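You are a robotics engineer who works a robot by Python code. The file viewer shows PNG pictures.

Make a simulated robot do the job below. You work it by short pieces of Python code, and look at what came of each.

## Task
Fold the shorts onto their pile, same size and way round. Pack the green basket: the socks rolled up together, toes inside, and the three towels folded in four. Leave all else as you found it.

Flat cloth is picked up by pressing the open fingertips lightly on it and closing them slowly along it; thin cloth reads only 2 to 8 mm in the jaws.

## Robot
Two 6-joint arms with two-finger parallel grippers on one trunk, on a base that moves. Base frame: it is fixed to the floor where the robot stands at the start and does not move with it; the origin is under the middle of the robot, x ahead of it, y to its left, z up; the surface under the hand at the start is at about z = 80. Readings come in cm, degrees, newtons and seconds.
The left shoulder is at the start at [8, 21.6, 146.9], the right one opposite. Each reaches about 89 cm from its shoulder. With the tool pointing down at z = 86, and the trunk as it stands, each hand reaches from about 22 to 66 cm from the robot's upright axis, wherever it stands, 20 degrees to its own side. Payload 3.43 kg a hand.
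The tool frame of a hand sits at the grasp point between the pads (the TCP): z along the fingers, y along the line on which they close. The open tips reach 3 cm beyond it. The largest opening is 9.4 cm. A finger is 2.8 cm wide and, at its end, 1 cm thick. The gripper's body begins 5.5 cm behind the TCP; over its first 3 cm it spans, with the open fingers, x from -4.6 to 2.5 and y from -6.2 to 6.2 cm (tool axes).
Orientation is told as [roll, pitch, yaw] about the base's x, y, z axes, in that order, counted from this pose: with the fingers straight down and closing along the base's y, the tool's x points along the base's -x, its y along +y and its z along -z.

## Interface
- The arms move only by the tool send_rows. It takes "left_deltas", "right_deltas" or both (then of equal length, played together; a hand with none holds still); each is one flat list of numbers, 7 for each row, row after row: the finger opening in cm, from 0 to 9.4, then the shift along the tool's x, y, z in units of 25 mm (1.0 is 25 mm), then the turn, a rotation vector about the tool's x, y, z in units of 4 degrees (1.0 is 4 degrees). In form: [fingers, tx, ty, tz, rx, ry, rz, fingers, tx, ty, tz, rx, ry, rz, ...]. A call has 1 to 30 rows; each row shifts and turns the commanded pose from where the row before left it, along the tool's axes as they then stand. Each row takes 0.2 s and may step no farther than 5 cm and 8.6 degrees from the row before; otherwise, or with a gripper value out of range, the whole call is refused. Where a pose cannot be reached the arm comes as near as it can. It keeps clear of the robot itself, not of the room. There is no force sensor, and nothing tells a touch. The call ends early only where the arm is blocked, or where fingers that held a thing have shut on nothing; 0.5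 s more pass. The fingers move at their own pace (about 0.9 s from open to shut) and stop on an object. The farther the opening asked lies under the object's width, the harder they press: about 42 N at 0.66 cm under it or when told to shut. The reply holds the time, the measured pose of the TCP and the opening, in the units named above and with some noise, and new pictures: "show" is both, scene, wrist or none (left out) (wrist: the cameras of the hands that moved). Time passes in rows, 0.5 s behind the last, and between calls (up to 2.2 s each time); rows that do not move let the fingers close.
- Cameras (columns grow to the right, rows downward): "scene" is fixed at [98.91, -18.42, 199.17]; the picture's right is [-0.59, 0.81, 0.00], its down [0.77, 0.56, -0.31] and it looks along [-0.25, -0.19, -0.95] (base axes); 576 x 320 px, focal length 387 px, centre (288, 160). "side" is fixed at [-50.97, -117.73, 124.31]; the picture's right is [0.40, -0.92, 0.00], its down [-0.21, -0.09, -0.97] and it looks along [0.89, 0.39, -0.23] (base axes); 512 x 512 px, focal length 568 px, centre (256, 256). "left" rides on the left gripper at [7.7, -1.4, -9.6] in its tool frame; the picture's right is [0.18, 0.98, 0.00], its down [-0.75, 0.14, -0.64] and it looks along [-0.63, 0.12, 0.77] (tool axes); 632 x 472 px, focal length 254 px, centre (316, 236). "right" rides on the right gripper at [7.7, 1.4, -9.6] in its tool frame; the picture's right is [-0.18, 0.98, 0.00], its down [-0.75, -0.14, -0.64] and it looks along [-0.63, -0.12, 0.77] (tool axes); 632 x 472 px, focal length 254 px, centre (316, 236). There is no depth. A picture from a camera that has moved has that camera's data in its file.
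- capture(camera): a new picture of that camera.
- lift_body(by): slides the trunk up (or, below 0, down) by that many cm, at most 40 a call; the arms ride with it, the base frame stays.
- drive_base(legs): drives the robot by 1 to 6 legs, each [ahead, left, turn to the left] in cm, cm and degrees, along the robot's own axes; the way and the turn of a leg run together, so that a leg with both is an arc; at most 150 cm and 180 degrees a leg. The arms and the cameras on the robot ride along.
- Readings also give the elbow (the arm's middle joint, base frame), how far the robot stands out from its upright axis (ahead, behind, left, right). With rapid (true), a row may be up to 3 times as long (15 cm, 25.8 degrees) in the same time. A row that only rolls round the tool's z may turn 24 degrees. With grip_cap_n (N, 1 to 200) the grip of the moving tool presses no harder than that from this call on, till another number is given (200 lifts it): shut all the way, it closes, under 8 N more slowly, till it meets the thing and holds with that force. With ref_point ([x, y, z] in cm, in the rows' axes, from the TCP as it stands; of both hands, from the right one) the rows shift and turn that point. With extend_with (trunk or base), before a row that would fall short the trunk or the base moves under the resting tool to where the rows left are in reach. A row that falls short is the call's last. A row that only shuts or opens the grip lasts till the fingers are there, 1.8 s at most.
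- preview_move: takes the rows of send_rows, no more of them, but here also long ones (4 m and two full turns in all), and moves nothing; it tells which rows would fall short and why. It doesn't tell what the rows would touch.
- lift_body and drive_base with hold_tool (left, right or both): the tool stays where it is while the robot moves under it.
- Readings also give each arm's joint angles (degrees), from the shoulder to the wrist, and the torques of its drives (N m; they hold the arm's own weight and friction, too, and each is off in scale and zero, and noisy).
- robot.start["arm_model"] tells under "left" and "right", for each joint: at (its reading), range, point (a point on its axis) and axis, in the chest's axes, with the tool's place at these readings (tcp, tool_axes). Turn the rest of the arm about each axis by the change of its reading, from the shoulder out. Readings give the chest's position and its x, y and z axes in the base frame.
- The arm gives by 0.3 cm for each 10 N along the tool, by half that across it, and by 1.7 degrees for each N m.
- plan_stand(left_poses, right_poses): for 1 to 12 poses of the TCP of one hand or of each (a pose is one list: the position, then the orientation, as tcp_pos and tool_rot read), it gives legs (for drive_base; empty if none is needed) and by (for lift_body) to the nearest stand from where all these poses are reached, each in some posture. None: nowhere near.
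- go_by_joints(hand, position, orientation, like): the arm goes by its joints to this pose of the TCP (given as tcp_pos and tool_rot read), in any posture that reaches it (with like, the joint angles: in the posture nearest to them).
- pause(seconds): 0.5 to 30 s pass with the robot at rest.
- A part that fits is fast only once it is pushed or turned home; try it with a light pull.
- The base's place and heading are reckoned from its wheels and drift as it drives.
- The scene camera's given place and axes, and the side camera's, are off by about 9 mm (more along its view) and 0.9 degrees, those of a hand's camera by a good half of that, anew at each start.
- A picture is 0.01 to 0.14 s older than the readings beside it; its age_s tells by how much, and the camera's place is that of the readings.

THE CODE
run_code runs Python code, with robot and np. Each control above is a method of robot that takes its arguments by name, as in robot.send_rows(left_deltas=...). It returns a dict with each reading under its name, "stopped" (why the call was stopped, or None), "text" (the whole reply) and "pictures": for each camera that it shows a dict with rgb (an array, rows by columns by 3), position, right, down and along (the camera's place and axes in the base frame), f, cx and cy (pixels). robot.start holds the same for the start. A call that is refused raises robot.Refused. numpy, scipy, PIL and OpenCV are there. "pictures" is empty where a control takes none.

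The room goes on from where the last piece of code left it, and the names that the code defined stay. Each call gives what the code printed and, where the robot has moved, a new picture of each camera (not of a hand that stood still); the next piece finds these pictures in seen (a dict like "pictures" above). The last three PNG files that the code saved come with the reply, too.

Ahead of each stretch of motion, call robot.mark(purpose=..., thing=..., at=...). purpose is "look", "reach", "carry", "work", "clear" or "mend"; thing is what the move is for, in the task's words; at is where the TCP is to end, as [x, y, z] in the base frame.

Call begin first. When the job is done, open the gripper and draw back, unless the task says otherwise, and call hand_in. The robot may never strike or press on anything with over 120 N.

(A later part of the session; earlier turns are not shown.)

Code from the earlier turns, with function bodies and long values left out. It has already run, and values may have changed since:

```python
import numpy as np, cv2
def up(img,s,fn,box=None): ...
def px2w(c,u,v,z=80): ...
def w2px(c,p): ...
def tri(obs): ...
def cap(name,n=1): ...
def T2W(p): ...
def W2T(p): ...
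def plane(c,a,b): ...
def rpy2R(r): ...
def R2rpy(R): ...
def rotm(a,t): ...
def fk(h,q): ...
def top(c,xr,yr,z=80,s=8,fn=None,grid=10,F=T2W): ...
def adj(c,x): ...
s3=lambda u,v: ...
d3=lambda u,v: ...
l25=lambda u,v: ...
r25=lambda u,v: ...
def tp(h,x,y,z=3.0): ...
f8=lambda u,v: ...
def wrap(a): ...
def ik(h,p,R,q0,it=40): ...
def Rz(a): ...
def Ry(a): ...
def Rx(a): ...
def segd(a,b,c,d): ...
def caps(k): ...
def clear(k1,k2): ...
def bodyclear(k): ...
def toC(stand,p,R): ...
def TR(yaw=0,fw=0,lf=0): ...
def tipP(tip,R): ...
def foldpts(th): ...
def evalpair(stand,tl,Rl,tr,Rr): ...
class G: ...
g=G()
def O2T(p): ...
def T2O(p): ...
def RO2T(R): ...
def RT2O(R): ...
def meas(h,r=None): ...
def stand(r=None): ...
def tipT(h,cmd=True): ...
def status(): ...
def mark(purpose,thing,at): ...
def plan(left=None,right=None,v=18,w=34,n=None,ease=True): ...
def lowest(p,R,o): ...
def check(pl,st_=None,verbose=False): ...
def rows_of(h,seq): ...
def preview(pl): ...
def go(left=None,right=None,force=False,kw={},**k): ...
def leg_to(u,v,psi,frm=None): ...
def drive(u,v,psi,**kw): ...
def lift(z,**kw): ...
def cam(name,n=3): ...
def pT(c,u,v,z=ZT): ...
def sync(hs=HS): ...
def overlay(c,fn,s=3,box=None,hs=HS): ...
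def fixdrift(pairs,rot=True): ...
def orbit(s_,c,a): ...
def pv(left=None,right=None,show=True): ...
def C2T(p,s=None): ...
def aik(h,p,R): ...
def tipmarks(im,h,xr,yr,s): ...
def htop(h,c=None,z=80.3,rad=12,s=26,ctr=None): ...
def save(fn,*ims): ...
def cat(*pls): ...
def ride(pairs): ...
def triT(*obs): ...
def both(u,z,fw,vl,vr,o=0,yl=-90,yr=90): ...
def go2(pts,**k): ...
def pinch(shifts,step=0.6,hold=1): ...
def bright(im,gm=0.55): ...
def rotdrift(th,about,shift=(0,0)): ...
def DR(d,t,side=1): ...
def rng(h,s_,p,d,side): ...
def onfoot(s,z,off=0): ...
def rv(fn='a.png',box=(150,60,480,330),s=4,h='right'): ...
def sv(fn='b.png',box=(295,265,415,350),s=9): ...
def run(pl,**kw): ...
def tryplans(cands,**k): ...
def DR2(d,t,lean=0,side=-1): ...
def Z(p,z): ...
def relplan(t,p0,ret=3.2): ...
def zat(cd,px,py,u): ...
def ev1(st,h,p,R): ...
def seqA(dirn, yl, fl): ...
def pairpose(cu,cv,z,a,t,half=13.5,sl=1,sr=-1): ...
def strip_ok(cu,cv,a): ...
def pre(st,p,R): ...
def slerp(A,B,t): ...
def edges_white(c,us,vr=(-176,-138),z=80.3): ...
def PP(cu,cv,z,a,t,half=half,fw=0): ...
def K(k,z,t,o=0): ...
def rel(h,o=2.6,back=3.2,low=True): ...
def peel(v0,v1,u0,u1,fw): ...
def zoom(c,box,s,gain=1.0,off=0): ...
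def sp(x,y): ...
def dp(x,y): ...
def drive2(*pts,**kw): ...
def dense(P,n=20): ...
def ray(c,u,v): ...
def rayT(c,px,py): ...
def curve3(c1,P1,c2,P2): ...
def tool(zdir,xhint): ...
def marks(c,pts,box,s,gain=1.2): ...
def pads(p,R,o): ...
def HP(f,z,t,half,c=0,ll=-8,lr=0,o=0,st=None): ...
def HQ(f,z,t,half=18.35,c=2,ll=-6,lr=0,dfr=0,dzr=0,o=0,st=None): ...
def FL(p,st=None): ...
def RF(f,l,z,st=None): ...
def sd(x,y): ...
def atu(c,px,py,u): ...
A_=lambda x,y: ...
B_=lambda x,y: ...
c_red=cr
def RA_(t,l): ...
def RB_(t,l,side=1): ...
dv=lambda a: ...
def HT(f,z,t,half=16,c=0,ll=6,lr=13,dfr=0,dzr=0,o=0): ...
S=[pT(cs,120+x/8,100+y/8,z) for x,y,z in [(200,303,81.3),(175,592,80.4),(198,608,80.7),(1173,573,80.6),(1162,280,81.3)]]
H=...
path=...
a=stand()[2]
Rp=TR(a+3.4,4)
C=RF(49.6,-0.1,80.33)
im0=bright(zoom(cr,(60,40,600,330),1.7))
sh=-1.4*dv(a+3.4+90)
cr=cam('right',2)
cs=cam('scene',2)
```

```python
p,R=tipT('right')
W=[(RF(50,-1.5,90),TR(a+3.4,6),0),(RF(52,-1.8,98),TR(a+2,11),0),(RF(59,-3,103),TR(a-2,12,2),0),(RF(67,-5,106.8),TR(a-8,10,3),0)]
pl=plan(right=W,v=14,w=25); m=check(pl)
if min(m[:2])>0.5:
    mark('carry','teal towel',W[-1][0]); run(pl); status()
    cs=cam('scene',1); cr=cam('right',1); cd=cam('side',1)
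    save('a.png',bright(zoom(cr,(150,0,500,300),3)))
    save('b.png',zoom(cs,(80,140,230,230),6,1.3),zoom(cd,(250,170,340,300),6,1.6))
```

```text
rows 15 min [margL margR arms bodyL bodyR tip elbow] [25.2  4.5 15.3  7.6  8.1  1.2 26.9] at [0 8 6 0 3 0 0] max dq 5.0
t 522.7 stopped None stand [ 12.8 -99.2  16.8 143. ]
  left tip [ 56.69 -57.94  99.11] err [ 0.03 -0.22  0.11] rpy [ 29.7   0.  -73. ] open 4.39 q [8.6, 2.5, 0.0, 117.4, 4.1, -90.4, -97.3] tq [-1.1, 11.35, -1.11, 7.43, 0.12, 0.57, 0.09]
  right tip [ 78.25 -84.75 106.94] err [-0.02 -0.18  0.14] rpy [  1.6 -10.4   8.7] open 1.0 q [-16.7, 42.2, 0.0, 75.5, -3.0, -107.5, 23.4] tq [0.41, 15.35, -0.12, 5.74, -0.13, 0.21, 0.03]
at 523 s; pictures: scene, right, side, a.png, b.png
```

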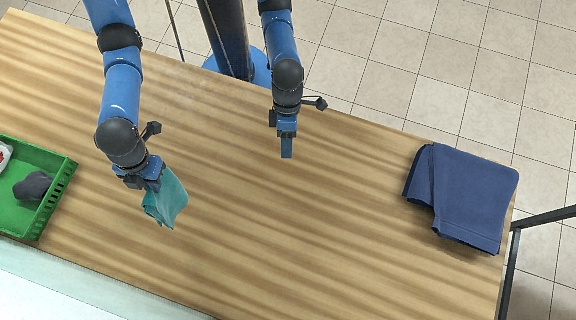

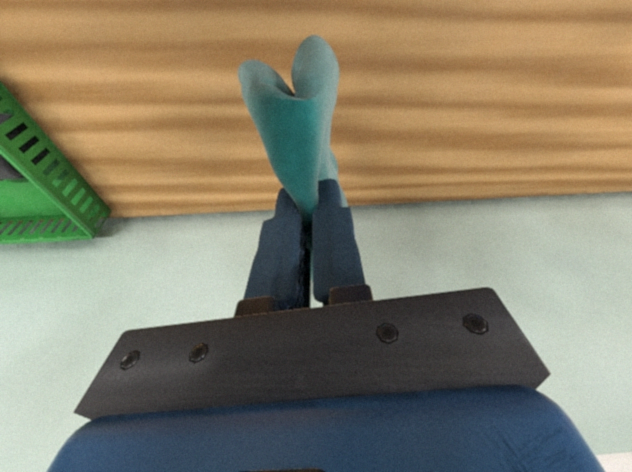

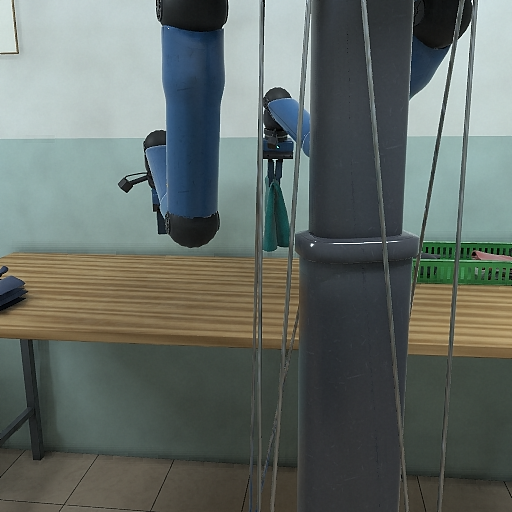

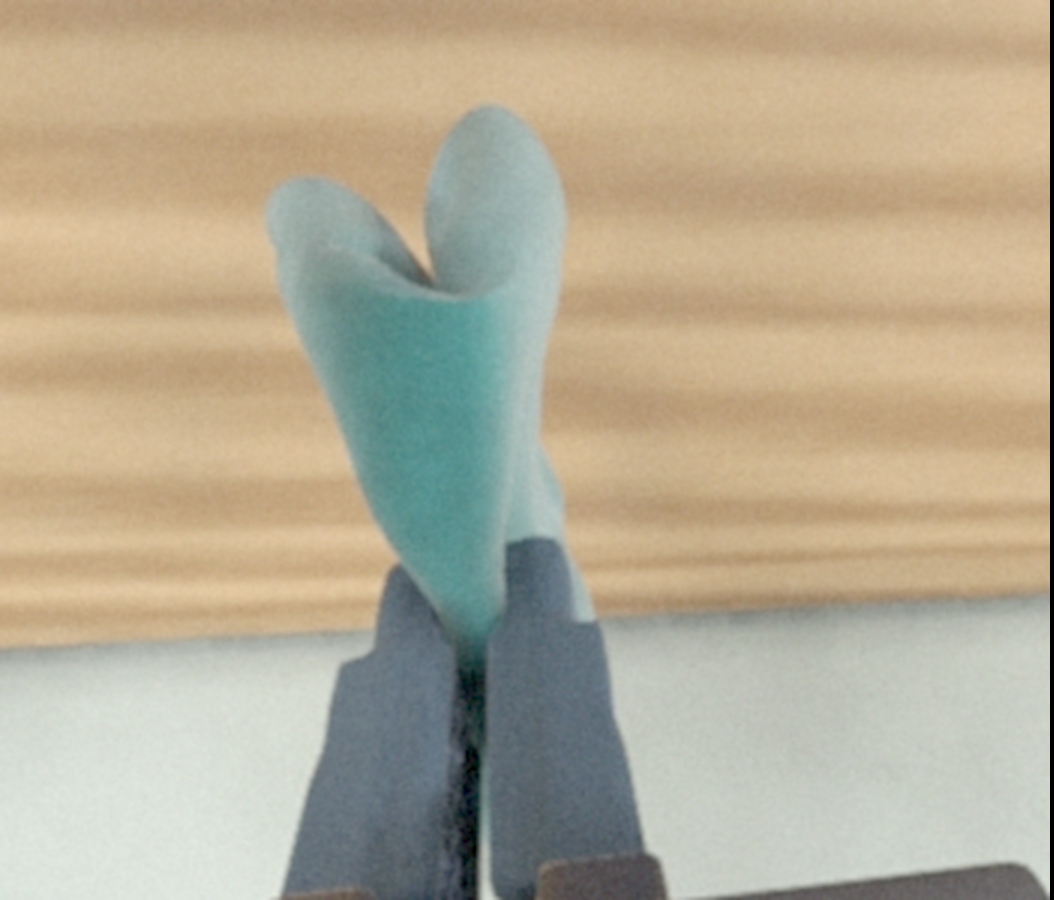

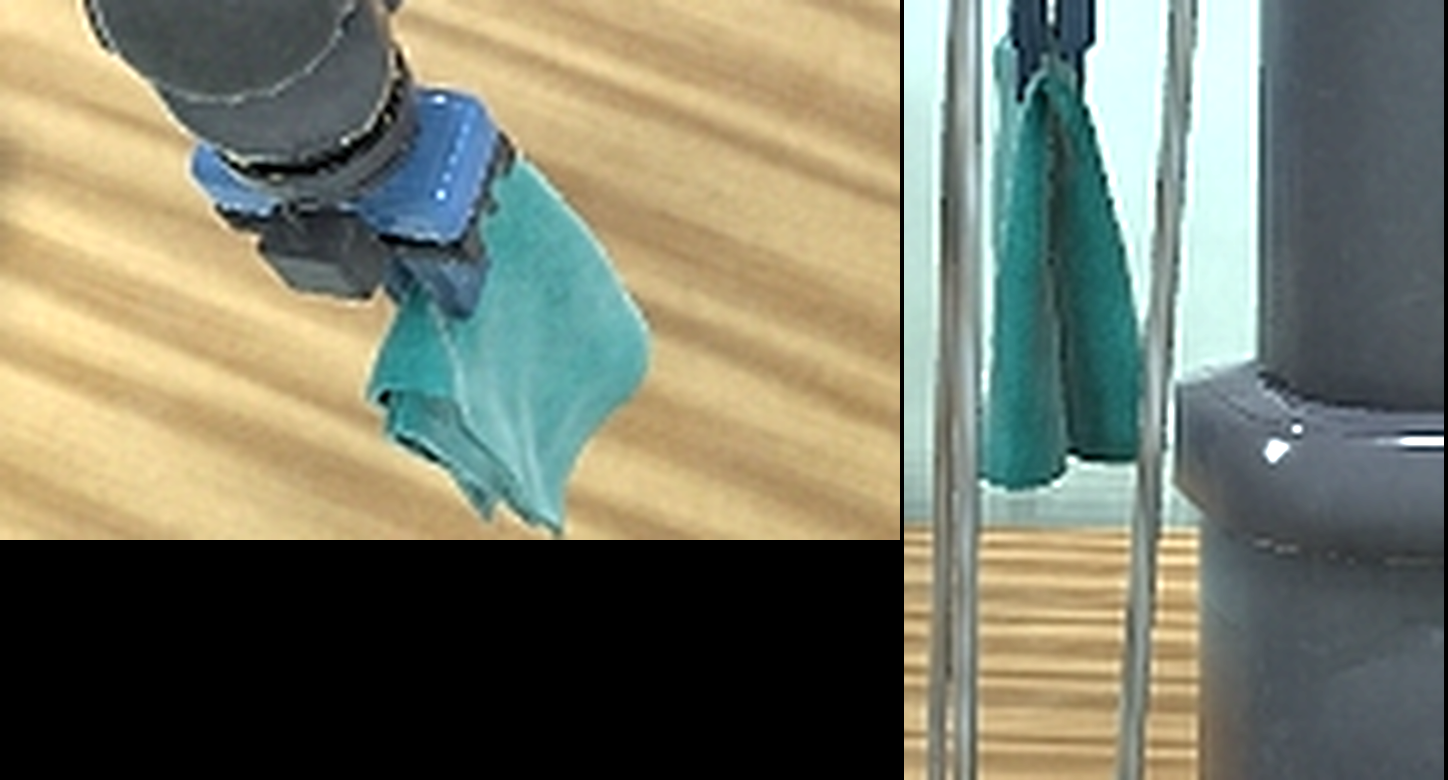

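```python
b1=pT(cr,93,239,86.7); b2=pT(cr,111,213,80); print(b1,b2)
sp=[pT(cs,120+x/8,100+y/8,z) for x,y,z in [(200,303,81.3),(175,592,80.4),(198,608,80.7),(1173,573,80.6)]] if False else S
fixdrift([(b1,np.array([102.3,-120.4,86.7])),(H[0],S[0]),(H[2],S[1]),(H[3],S[2]),(H[4],S[3])]); sync(); status()
cr=cam('right',1); cs=cam('scene',1); cd=cam('side',1)
print(pT(cr,93,239,86.7))
save('a.png',bright(zoom(cr,(150,0,500,300),3)))
save('b.png',zoom(cs,(80,140,230,240),6,1.3),zoom(cd,(250,170,340,300),6,1.6))
print('low L',[atu(cd,250+(1020-904)/6,170+490/6,u).tolist() for u in (73,76,80)],'low R',[atu(cd,250+(1105-904)/6,170+462/6,u).tolist() for u in (73,76,80)])
print('far L',[pT(cs,80+556/6,140+538/6,z).round(1).tolist() for z in (87,89,91)],'far R',[pT(cs,80+488/6,140+520/6,z).round(1).tolist() for z in (87,89,91)],'near L',[pT(cs,80+652/6,140+345/6,z).round(1).tolist() for z in (87,89,91)])
```

```text
[ 101.93474481 -123.23211271   86.7       ] [ 102.15406483 -123.26077365   80.        ]
drift [-6.42 -0.83  4.08] shift [0.22 1.4 ] 1.56 resid [[0.51, -0.65], [-0.14, 0.03], [-0.04, 0.0], [-0.14, 0.19], [-0.19, 0.43]]
t 522.7 stopped None stand [ 13.1 -99.4  18.4 143. ]
  left tip [ 55.8  -57.02  99.11] err [0. 0. 0.] rpy [ 29.7   0.  -71.4] open 4.39 q [8.6, 2.5, 0.0, 117.4, 4.1, -90.4, -97.3] tq [-1.1, 11.35, -1.11, 7.43, 0.12, 0.57, 0.09]
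  right tip [ 78.08 -83.23 106.94] err [0. 0. 0.] rpy [  1.6 -10.4  10.3] open 1.0 q [-16.7, 42.2, 0.0, 75.5, -3.0, -107.5, 23.4] tq [0.41, 15.35, -0.12, 5.74, -0.13, 0.21, 0.03]
[ 102.81244096 -121.05092854   86.7       ]
low L [[73.0, -82.6, 89.0], [76.0, -82.3, 88.3], [80.0, -81.9, 87.4]] low R [[73.0, -86.6, 90.4], [76.0, -86.4, 89.8], [80.0, -86.1, 88.9]]
far L [[86.1, -81.6, 87.0], [86.1, -80.9, 89.0], [86.2, -80.3, 91.0]] far R [[86.4, -85.0, 87.0], [86.4, -84.3, 89.0], [86.5, -83.6, 91.0]] near L [[75.9, -81.0, 87.0], [76.2, -80.4, 89.0], [76.4, -79.8, 91.0]]
at 523 s; pictures: a.png, b.png
```

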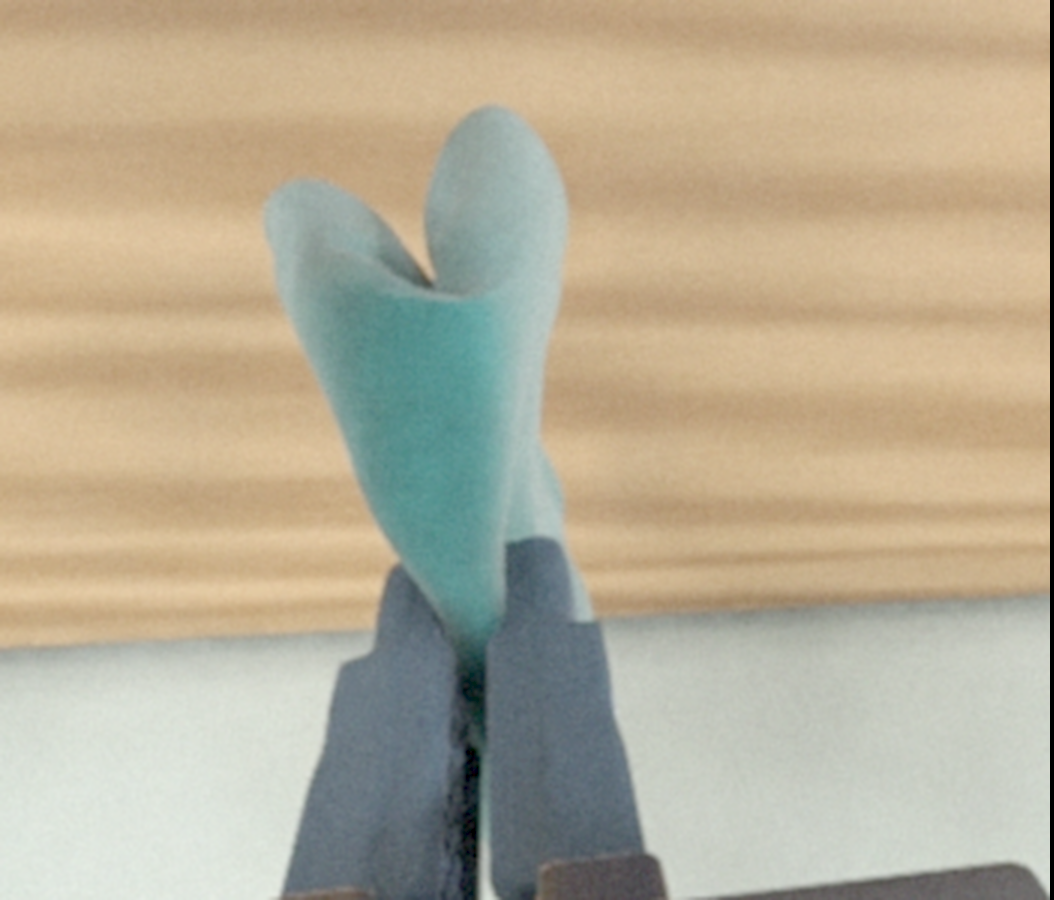

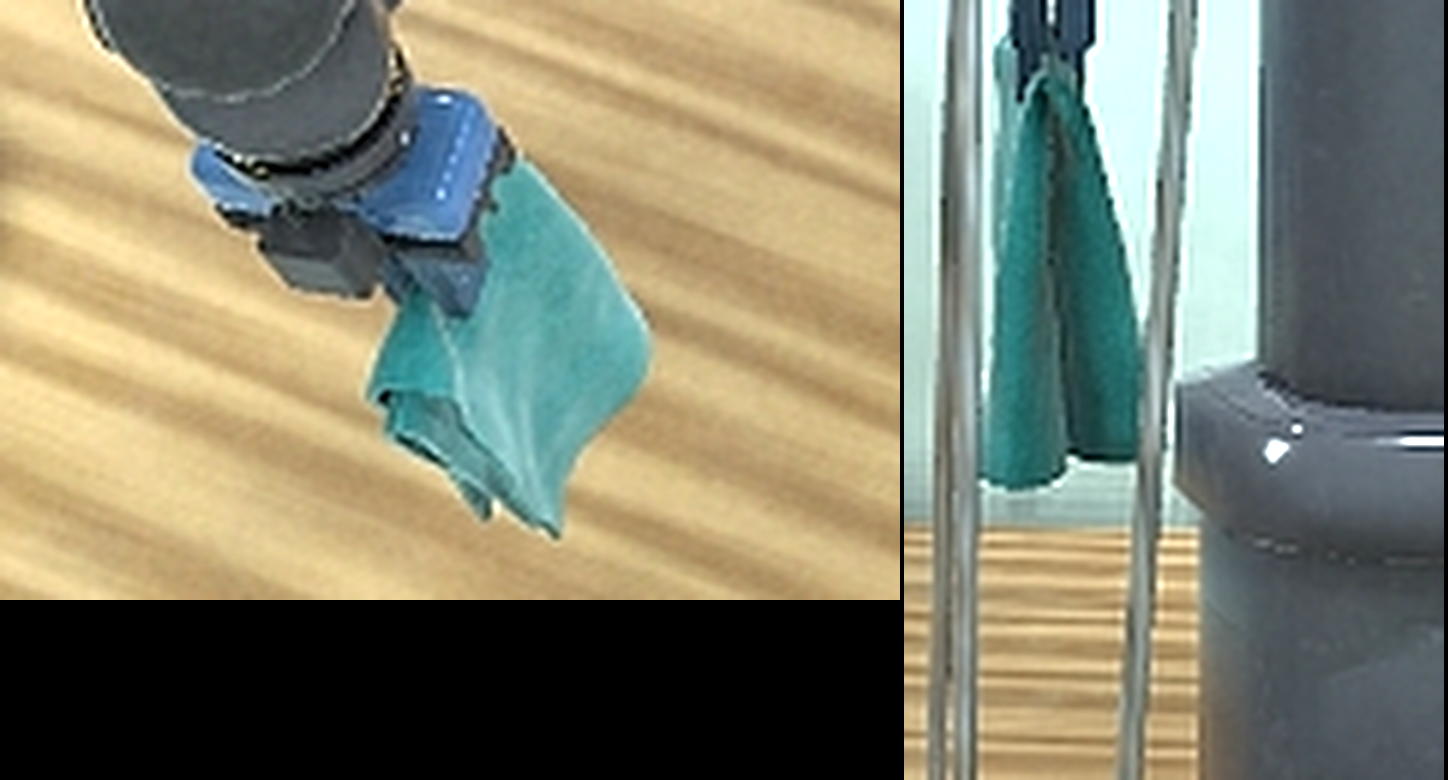

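```python
mark('carry','teal towel',RF(67,-5,106.8,(13.8,-133,26,143)))
drive(13.7,-133,26)
cr=cam('right',2); cs=cam('scene',2)
save('a.png',bright(zoom(cr,(0,0,450,330),3.6)))
```

```text
t 525.9 stopped None stand [  13.6 -132.5   26.2  143. ]
  left tip [ 50.15 -84.76  99.01] err [0. 0. 0.] rpy [ 29.7  -0.1 -63.6] open 4.39 q [8.6, 2.5, 0.0, 117.4, 4.1, -90.4, -97.3] tq [-0.81, 11.88, -0.84, 7.6, 0.22, 0.46, 0.09]
  right tip [  75.75 -107.73  106.88] err [0. 0. 0.] rpy [  1.5 -10.4  18. ] open 1.0 q [-16.8, 42.2, 0.0, 75.5, -3.1, -107.6, 23.7] tq [0.56, 15.85, -0.22, 5.31, -0.09, 0.25, -0.05]
at 527 s; pictures: scene, right, left, side, a.png
```

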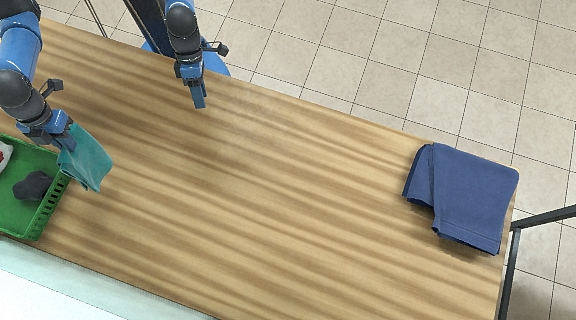

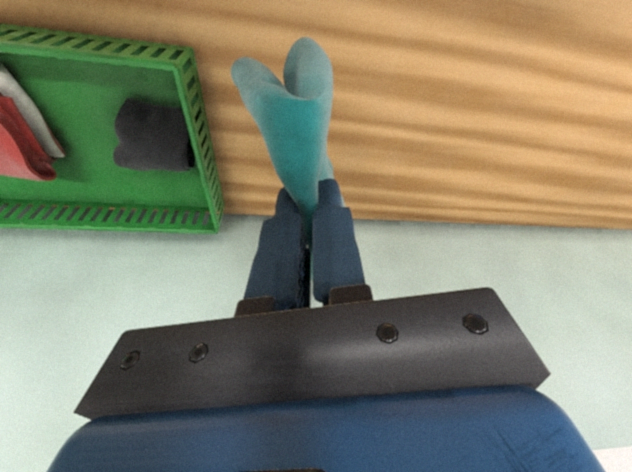

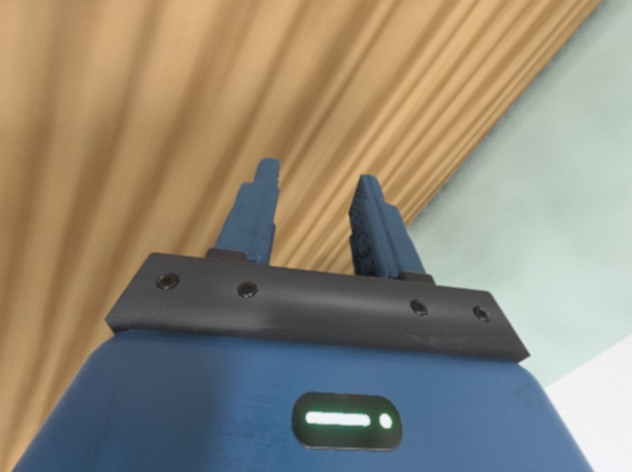

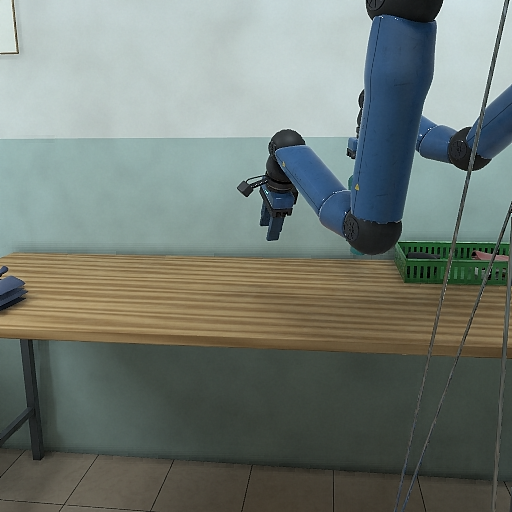

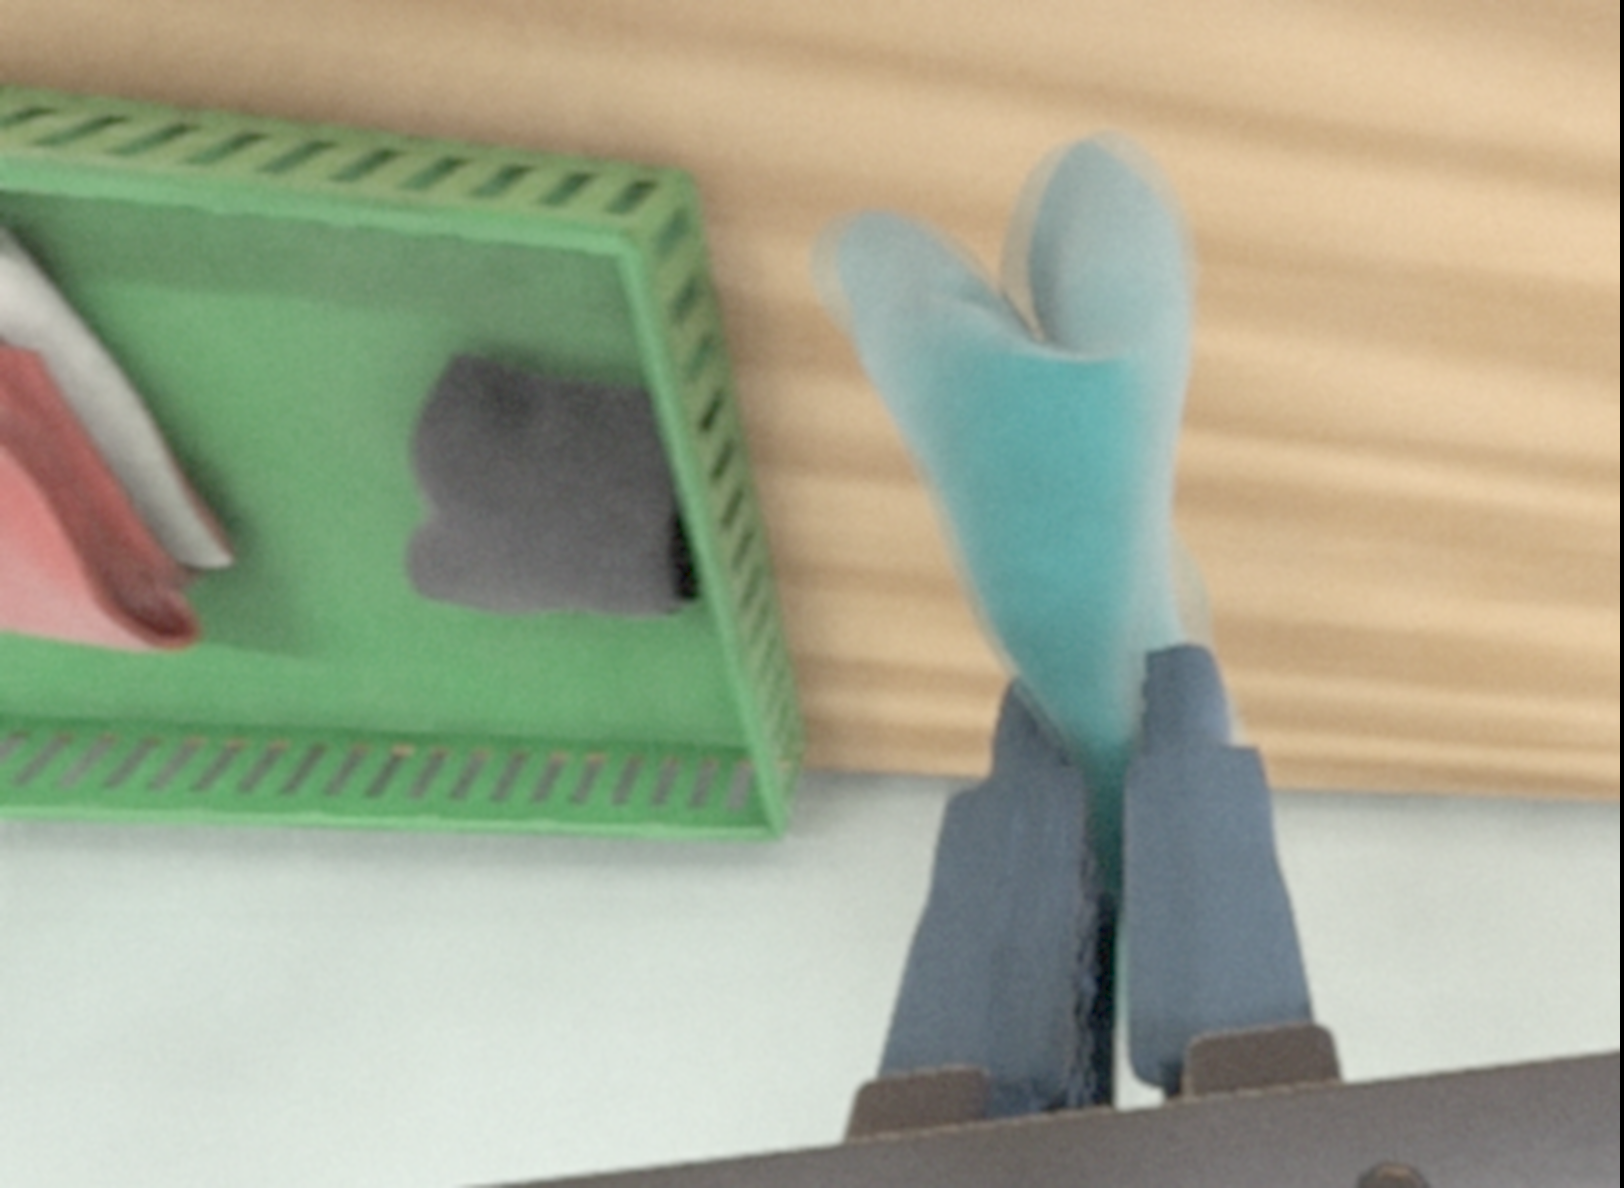

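```python
A1=pT(cr,693/3.6,174/3.6,80); B1=pT(cr,782/3.6,840/3.6,86.7); print(A1,B1,pT(cr,0,83/3.6,80))
fixdrift([(A1,np.array([76.65,-120.7,80])),(B1,np.array([102.55,-120.4,86.7]))]); sync(); status()
W=[((83.5,-120,106.8),TR(7,11,3),0),((86,-135,106.5),TR(1,13,1),0),((85.5,-150,106.3),TR(0,13,-6),0),((84.3,-160,105.7),TR(0,10,-15),0),((84,-162,104.6),TR(0,9,-20),0)]
pl=plan(right=W,v=16,w=25); m=check(pl)
```

```text
[  76.50903756 -120.9322881    80.        ] [ 102.53542626 -120.98487398   86.7       ] [  76.51778437 -140.63478761   80.        ]
drift [-7.2  -1.12  4.5 ] shift [0.08 0.41] 0.41 resid [[-0.06, 0.08], [0.06, -0.08]]
t 525.9 stopped None stand [  13.7 -132.7   26.6  143. ]
  left tip [ 49.96 -84.64  99.01] err [0. 0. 0.] rpy [ 29.7  -0.1 -63.2] open 4.39 q [8.6, 2.5, 0.0, 117.4, 4.1, -90.4, -97.3] tq [-0.81, 11.88, -0.84, 7.6, 0.22, 0.46, 0.09]
  right tip [  75.73 -107.42  106.88] err [0. 0. 0.] rpy [  1.5 -10.4  18.4] open 1.0 q [-16.8, 42.2, 0.0, 75.5, -3.1, -107.6, 23.7] tq [0.56, 15.85, -0.22, 5.31, -0.09, 0.25, -0.05]
rows 20 min [margL margR arms bodyL bodyR tip elbow] [24.8  2.6 24.3  7.5 19.9 24.  26.9] at [ 0 13  0  0  0 19  0] max dq 4.0
at 527 s; pictures: none, as the robot has not moved
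```

```python
W[-2]=((84.4,-158.5,105.8),TR(0,10,-14),0); W[-1]=((84,-161,104.8),TR(0,9,-19),0)
mark('carry','teal towel',W[-1][0])
go(right=W,v=15,w=25); status()
cam('right',1); cr=cam('right',1); cd=cam('side',1)
save('a.png',bright(zoom(cr,(130,0,560,300),3.6)))
```

```text
rows 21 min [margL margR arms bodyL bodyR tip elbow] [24.8  2.6 24.2  7.5 19.9 24.3 26.9] at [ 0 14  0  0  0 20  0] max dq 4.0
t 532.0 stopped None stand [  13.7 -133.    26.6  143. ]
  left tip [ 49.99 -84.9   99.11] err [ 0.02 -0.26  0.1 ] rpy [ 29.7   0.  -63.3] open 4.39 q [8.6, 2.5, 0.0, 117.4, 4.1, -90.4, -97.3] tq [-1.1, 11.22, -0.88, 7.41, 0.08, 0.52, 0.13]
  right tip [  83.99 -161.3   104.75] err [-0.01 -0.3  -0.05] rpy [-19.   -8.8   1.3] open 0.98 q [32.3, 29.6, 0.0, 91.9, -18.9, -109.4, -13.8] tq [-0.36, 13.6, -0.21, 5.31, -0.44, 0.52, -0.06]
at 533 s; pictures: scene, right, side, a.png
```

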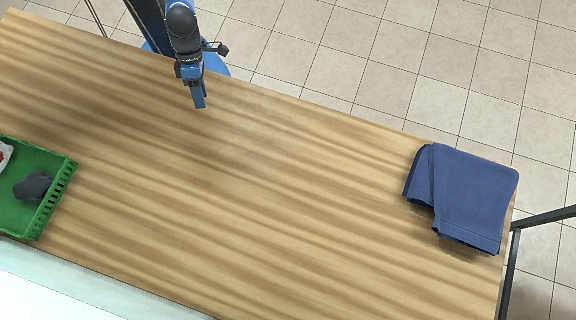

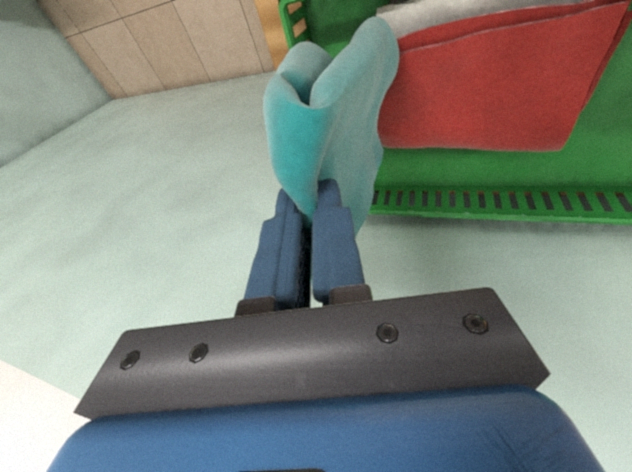

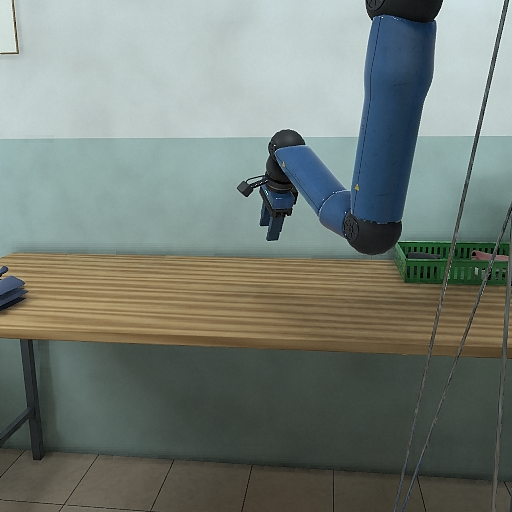

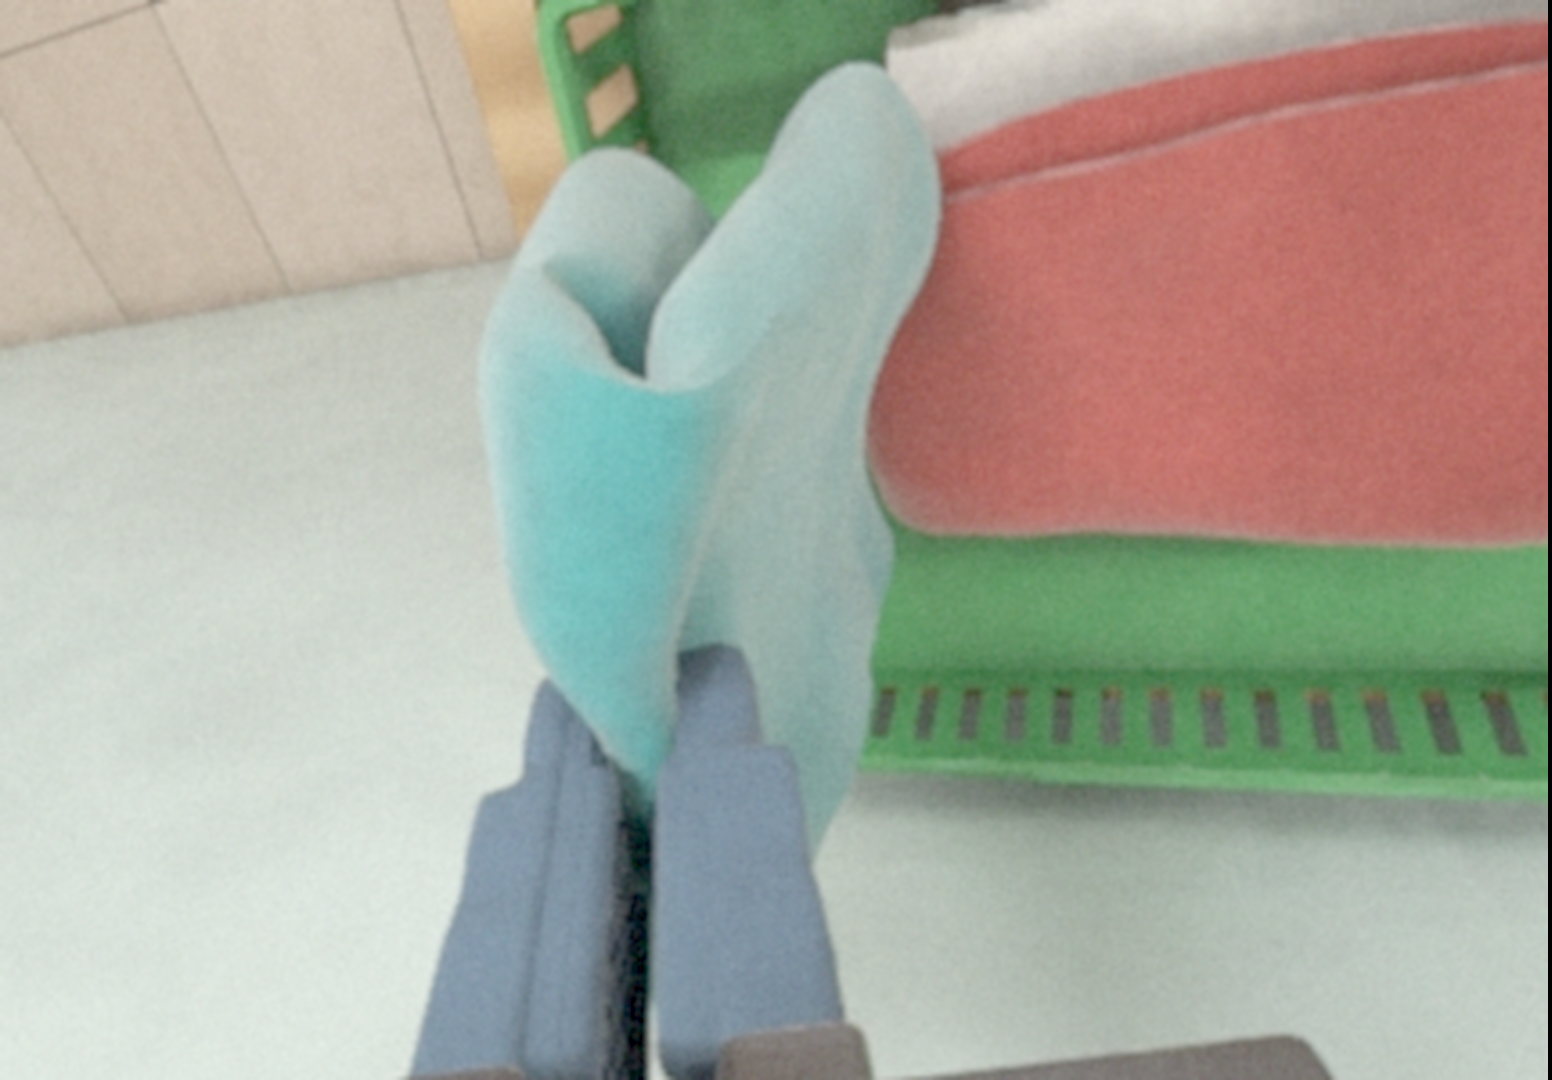

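```python
Z=lambda x,y,z:pT(cr,130+x/3.6,y/3.6,z).round(1).tolist()
print(W2T(cr['position']).round(1))
print('lead near',Z(860,62,86.5),Z(940,190,86.5),'mid',Z(865,440,87),'far',Z(893,560,87))
print('trail near',Z(610,148,88),Z(530,240,88))
print('red',Z(945,155,84),Z(900,520,84),Z(1200,535,84.5))
Pa=[(130+x/3.6,y/3.6) for x,y in [(1000,190),(1100,165),(1250,118),(1400,90),(1540,66)]]
Pb=[(60+x/3.8,y/3.8) for x,y in [(450,465),(500,463),(650,430),(800,392),(950,375),(1050,360),(1190,330)]]
curve3(cr,Pa,c_red,Pb)
Pa=[(130+x/3.6,y/3.6) for x,y in [(950,535),(1100,532),(1300,542),(1500,548)]]
Pb=[(60+x/3.8,y/3.8) for x,y in [(560,660),(620,715),(690,752),(800,758),(950,768),(1100,778)]]
curve3(cr,Pa,c_red,Pb)
```

```text
[  74.7 -156.   114.3]
lead near [79.6, -160.8, 86.5] [82.4, -159.0, 86.5] mid [88.5, -161.1, 87.0] far [92.6, -160.4, 87.0]
trail near [80.0, -166.8, 88.0] [81.7, -169.7, 88.0]
red [82.3, -159.1, 84.0] [93.0, -160.6, 84.0] [93.6, -151.0, 84.5]
[407.8  52.8] [(1.4, [83.0, -157.6, 85.0], 0.01)]
[435.6  45.8] [(2.0, [82.9, -155.3, 84.8], 0.0)]
[477.2  32.8] [(2.4, [81.7, -152.5, 87.5], 0.0)]
[518.9  25. ] [(3.5, [82.1, -149.5, 85.9], 0.0)]
[557.8  18.3] [(4.4, [82.1, -147.1, 85.8], 0.0)]
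[393.9 148.6] [(2.2, [94.5, -159.0, 82.7], 0.03)]
[435.6 147.8] [(3.2, [93.3, -154.0, 84.6], 0.03)]
[491.1 150.6] [(4.4, [93.7, -148.3, 85.0], 0.03)]
[546.7 152.2] [(np.float64(5.0), [91.4, -145.0, 89.0], 0.83)]
at 533 s; pictures: none, as the robot has not moved
```

```python
Wa=[((84.1,-160.2,103.6),TR(0,9,-25),0),((84.4,-157.3,102.4),TR(0,8,-29),0),((84.8,-154,100.6),TR(0,7,-31),0)]
Wb=[((85.3,-150.4,97.6),TR(0,7,-33),0),((85.7,-147.1,94),TR(0,7,-35),0),((85.9,-144.4,90.2),TR(0,7,-37),0),((86,-142.6,87),TR(0,8,-38),0)]
print([round(ev1(stand(),'right',w[0],w[1])[0],1) for w in Wa+Wb])
mark('carry','teal towel',Wb[-1][0])
go(right=Wa,v=8); status()
cr=cam('right',2); cd=cam('side',2)
save('a.png',bright(zoom(cr,(130,0,560,300),3.6)))
```

```text
[np.float64(8.7), np.float64(9.7), np.float64(10.7), np.float64(14.1), np.float64(18.9), np.float64(14.7), np.float64(3.2)]
rows 8 min [margL margR arms bodyL bodyR tip elbow] [24.8  6.8 32.1  7.6 20.3 19.9 26.9] at [0 0 0 0 5 7 0] max dq 4.0
t 534.9 stopped None stand [  13.7 -133.    26.6  143. ]
  left tip [ 49.99 -84.9   99.11] err [ 0.02 -0.26  0.1 ] rpy [ 29.7   0.  -63.3] open 4.39 q [8.6, 2.5, 0.0, 117.4, 4.1, -90.4, -97.3] tq [-0.94, 11.09, -0.98, 7.31, 0.07, 0.52, 0.04]
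  right tip [  84.82 -154.22  100.54] err [ 0.02 -0.22 -0.06] rpy [-30.8  -6.7   2.1] open 0.98 q [19.5, 29.0, 0.0, 81.3, -32.4, -104.1, -2.9] tq [0.54, 13.37, -0.29, 5.86, -0.53, 0.25, -0.04]
at 535 s; pictures: scene, right, side, a.png
```

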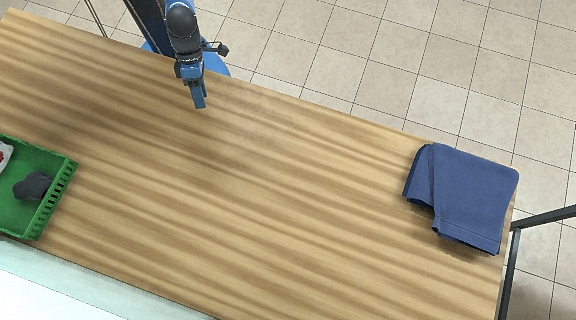

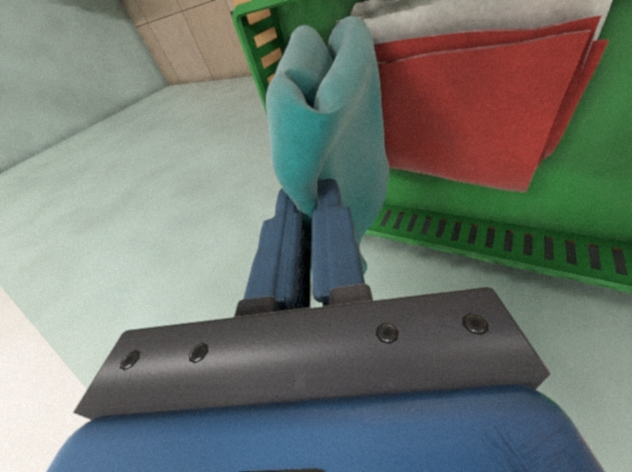

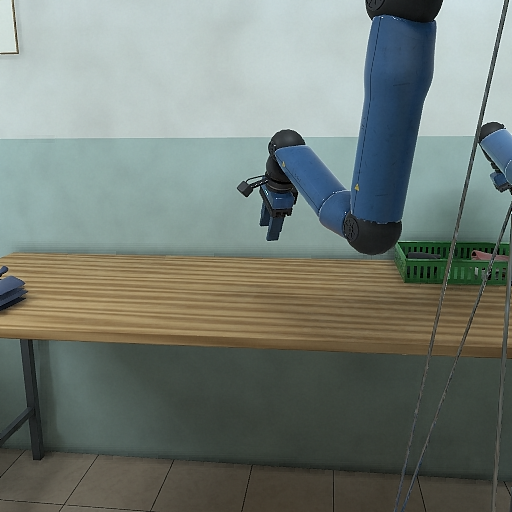

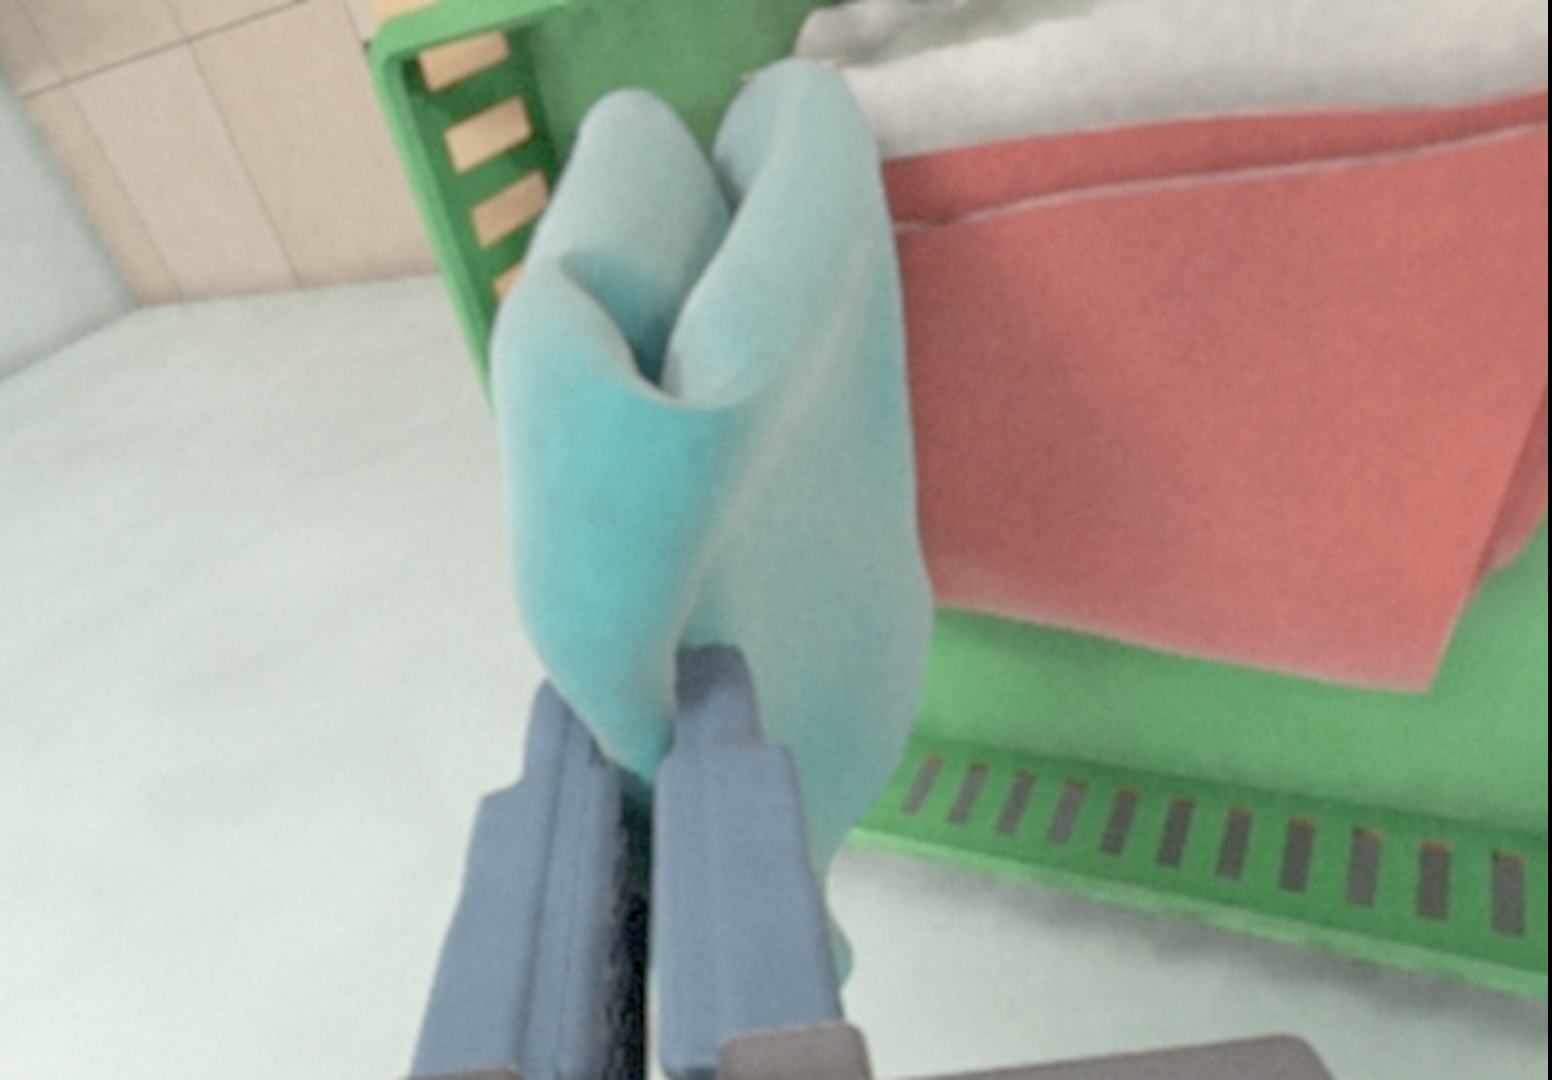

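```python
print(W2T(cr['position']).round(1))
for n,(x,y) in dict(lead_end=(718,150),lead_top=(800,60),lead_bend=(880,150),lead_far=(930,600),trail=(630,90),trail2=(580,135)).items():
    print(n,[Z(x,y,z) for z in (83.5,85,86.5)])
save('a.png',bright(zoom(cr,(270,0,400,90),12)))
```

```text
[  75.9 -147.   109.1]
lead_end [[81.0, -161.0, 83.5], [80.7, -160.2, 85.0], [80.4, -159.4, 86.5]]
lead_top [[79.5, -158.5, 83.5], [79.3, -157.9, 85.0], [79.1, -157.2, 86.5]]
lead_bend [[81.4, -156.7, 83.5], [81.1, -156.1, 85.0], [80.8, -155.6, 86.5]]
lead_far [[93.8, -155.6, 83.5], [92.8, -155.1, 85.0], [91.7, -154.6, 86.5]]
trail [[79.5, -163.3, 83.5], [79.3, -162.3, 85.0], [79.0, -161.4, 86.5]]
trail2 [[80.2, -165.1, 83.5], [79.9, -164.1, 85.0], [79.7, -163.0, 86.5]]
at 535 s; pictures: a.png
```

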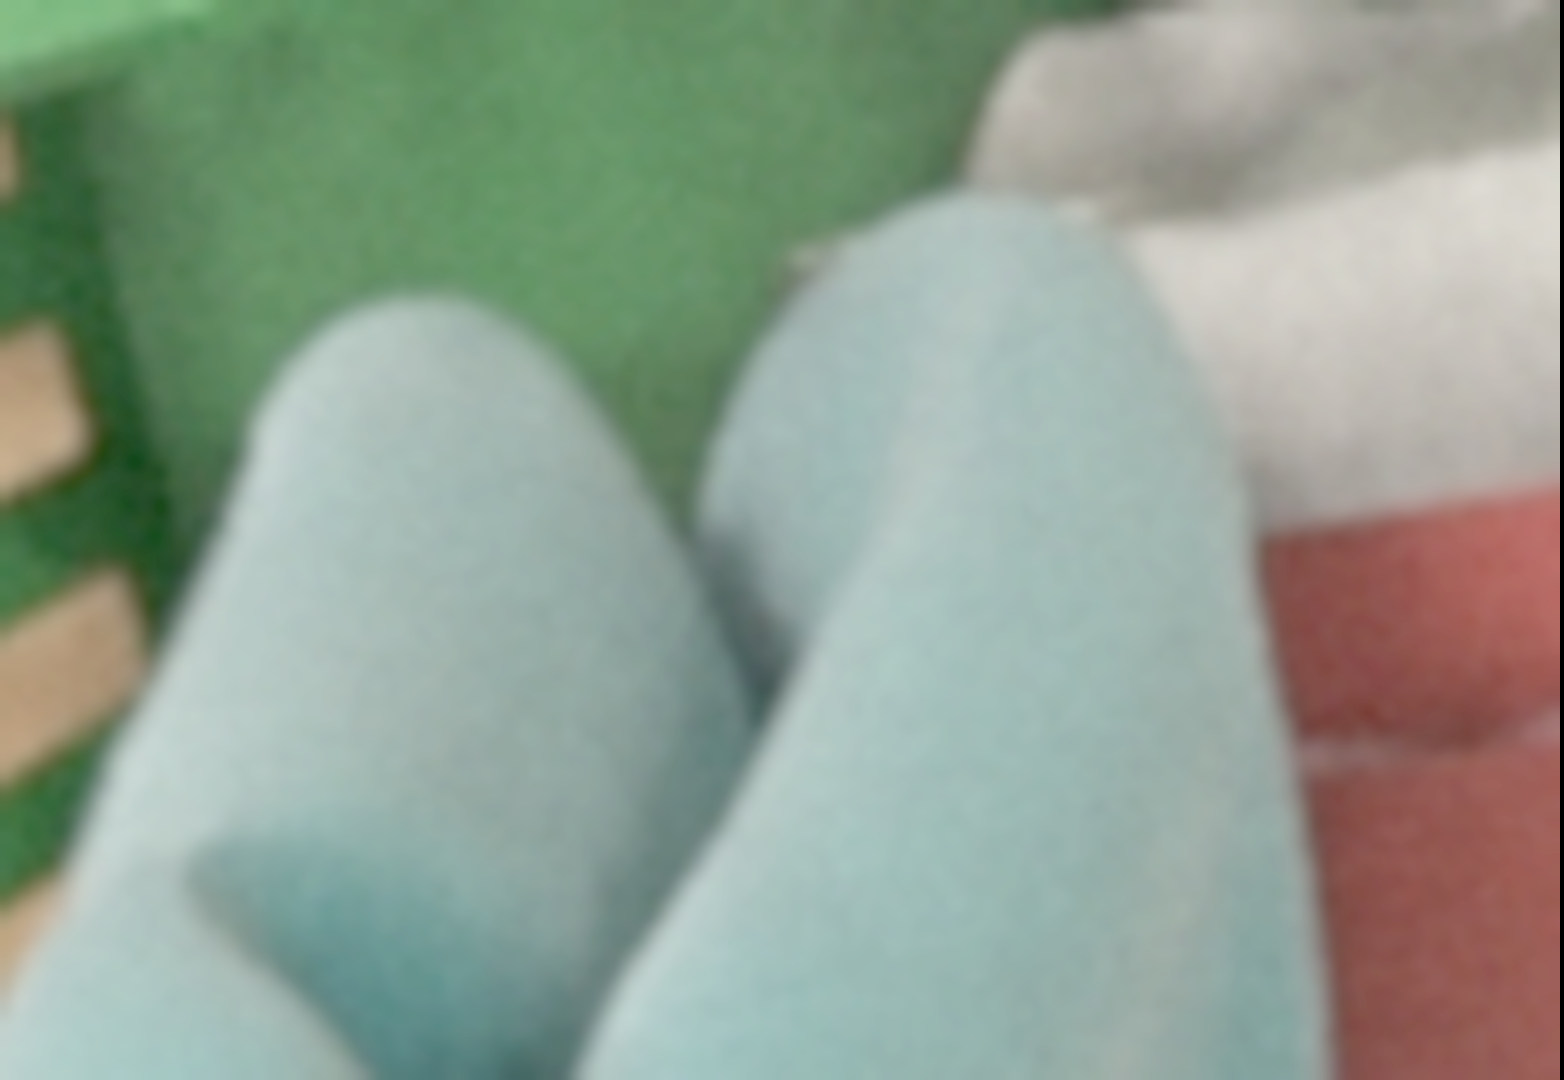

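```python
Wb=[((85.1,-151.6,99.5),TR(0,7,-33),0),((85.4,-148.9,97),TR(0,7,-34),0),((85.7,-146.2,93.7),TR(0,7,-35),0),((85.9,-143.9,90),TR(0,8,-37),0),((86,-142.4,87),TR(0,9,-38),0)]
mark('carry','teal towel',Wb[-1][0])
go(right=Wb,v=8); status()
cr=cam('right',2); cd=cam('side',2); cs=cam('scene',2)
save('a.png',bright(zoom(cr,(60,20,460,320),4)))
save('b.png',zoom(cs,(0,110,100,250),6),zoom(cd,(420,210,512,300),8,1.4))
```

```text
rows 14 min [margL margR arms bodyL bodyR tip elbow] [24.8  4.2 32.1  7.6 20.3  6.2 26.9] at [ 0 13  0  0  1 13  0] max dq 7.0
t 538.4 stopped None stand [  13.7 -133.    26.6  143. ]
  left tip [ 49.97 -84.89  99.11] err [ 0.   -0.26  0.1 ] rpy [ 29.7   0.  -63.3] open 4.39 q [8.6, 2.5, 0.0, 117.4, 4.1, -90.4, -97.3] tq [-1.28, 11.77, -0.96, 7.65, 0.07, 0.55, 0.13]
  right tip [  85.97 -142.63   87.  ] err [-0.03 -0.23  0.  ] rpy [-38.1  -8.1   2.7] open 0.98 q [5.2, 41.5, 0.0, 31.4, -38.8, -81.8, 30.3] tq [0.44, 14.64, -0.13, 5.14, -0.57, -0.42, -0.08]
at 538 s; pictures: scene, right, side, a.png, b.png
```

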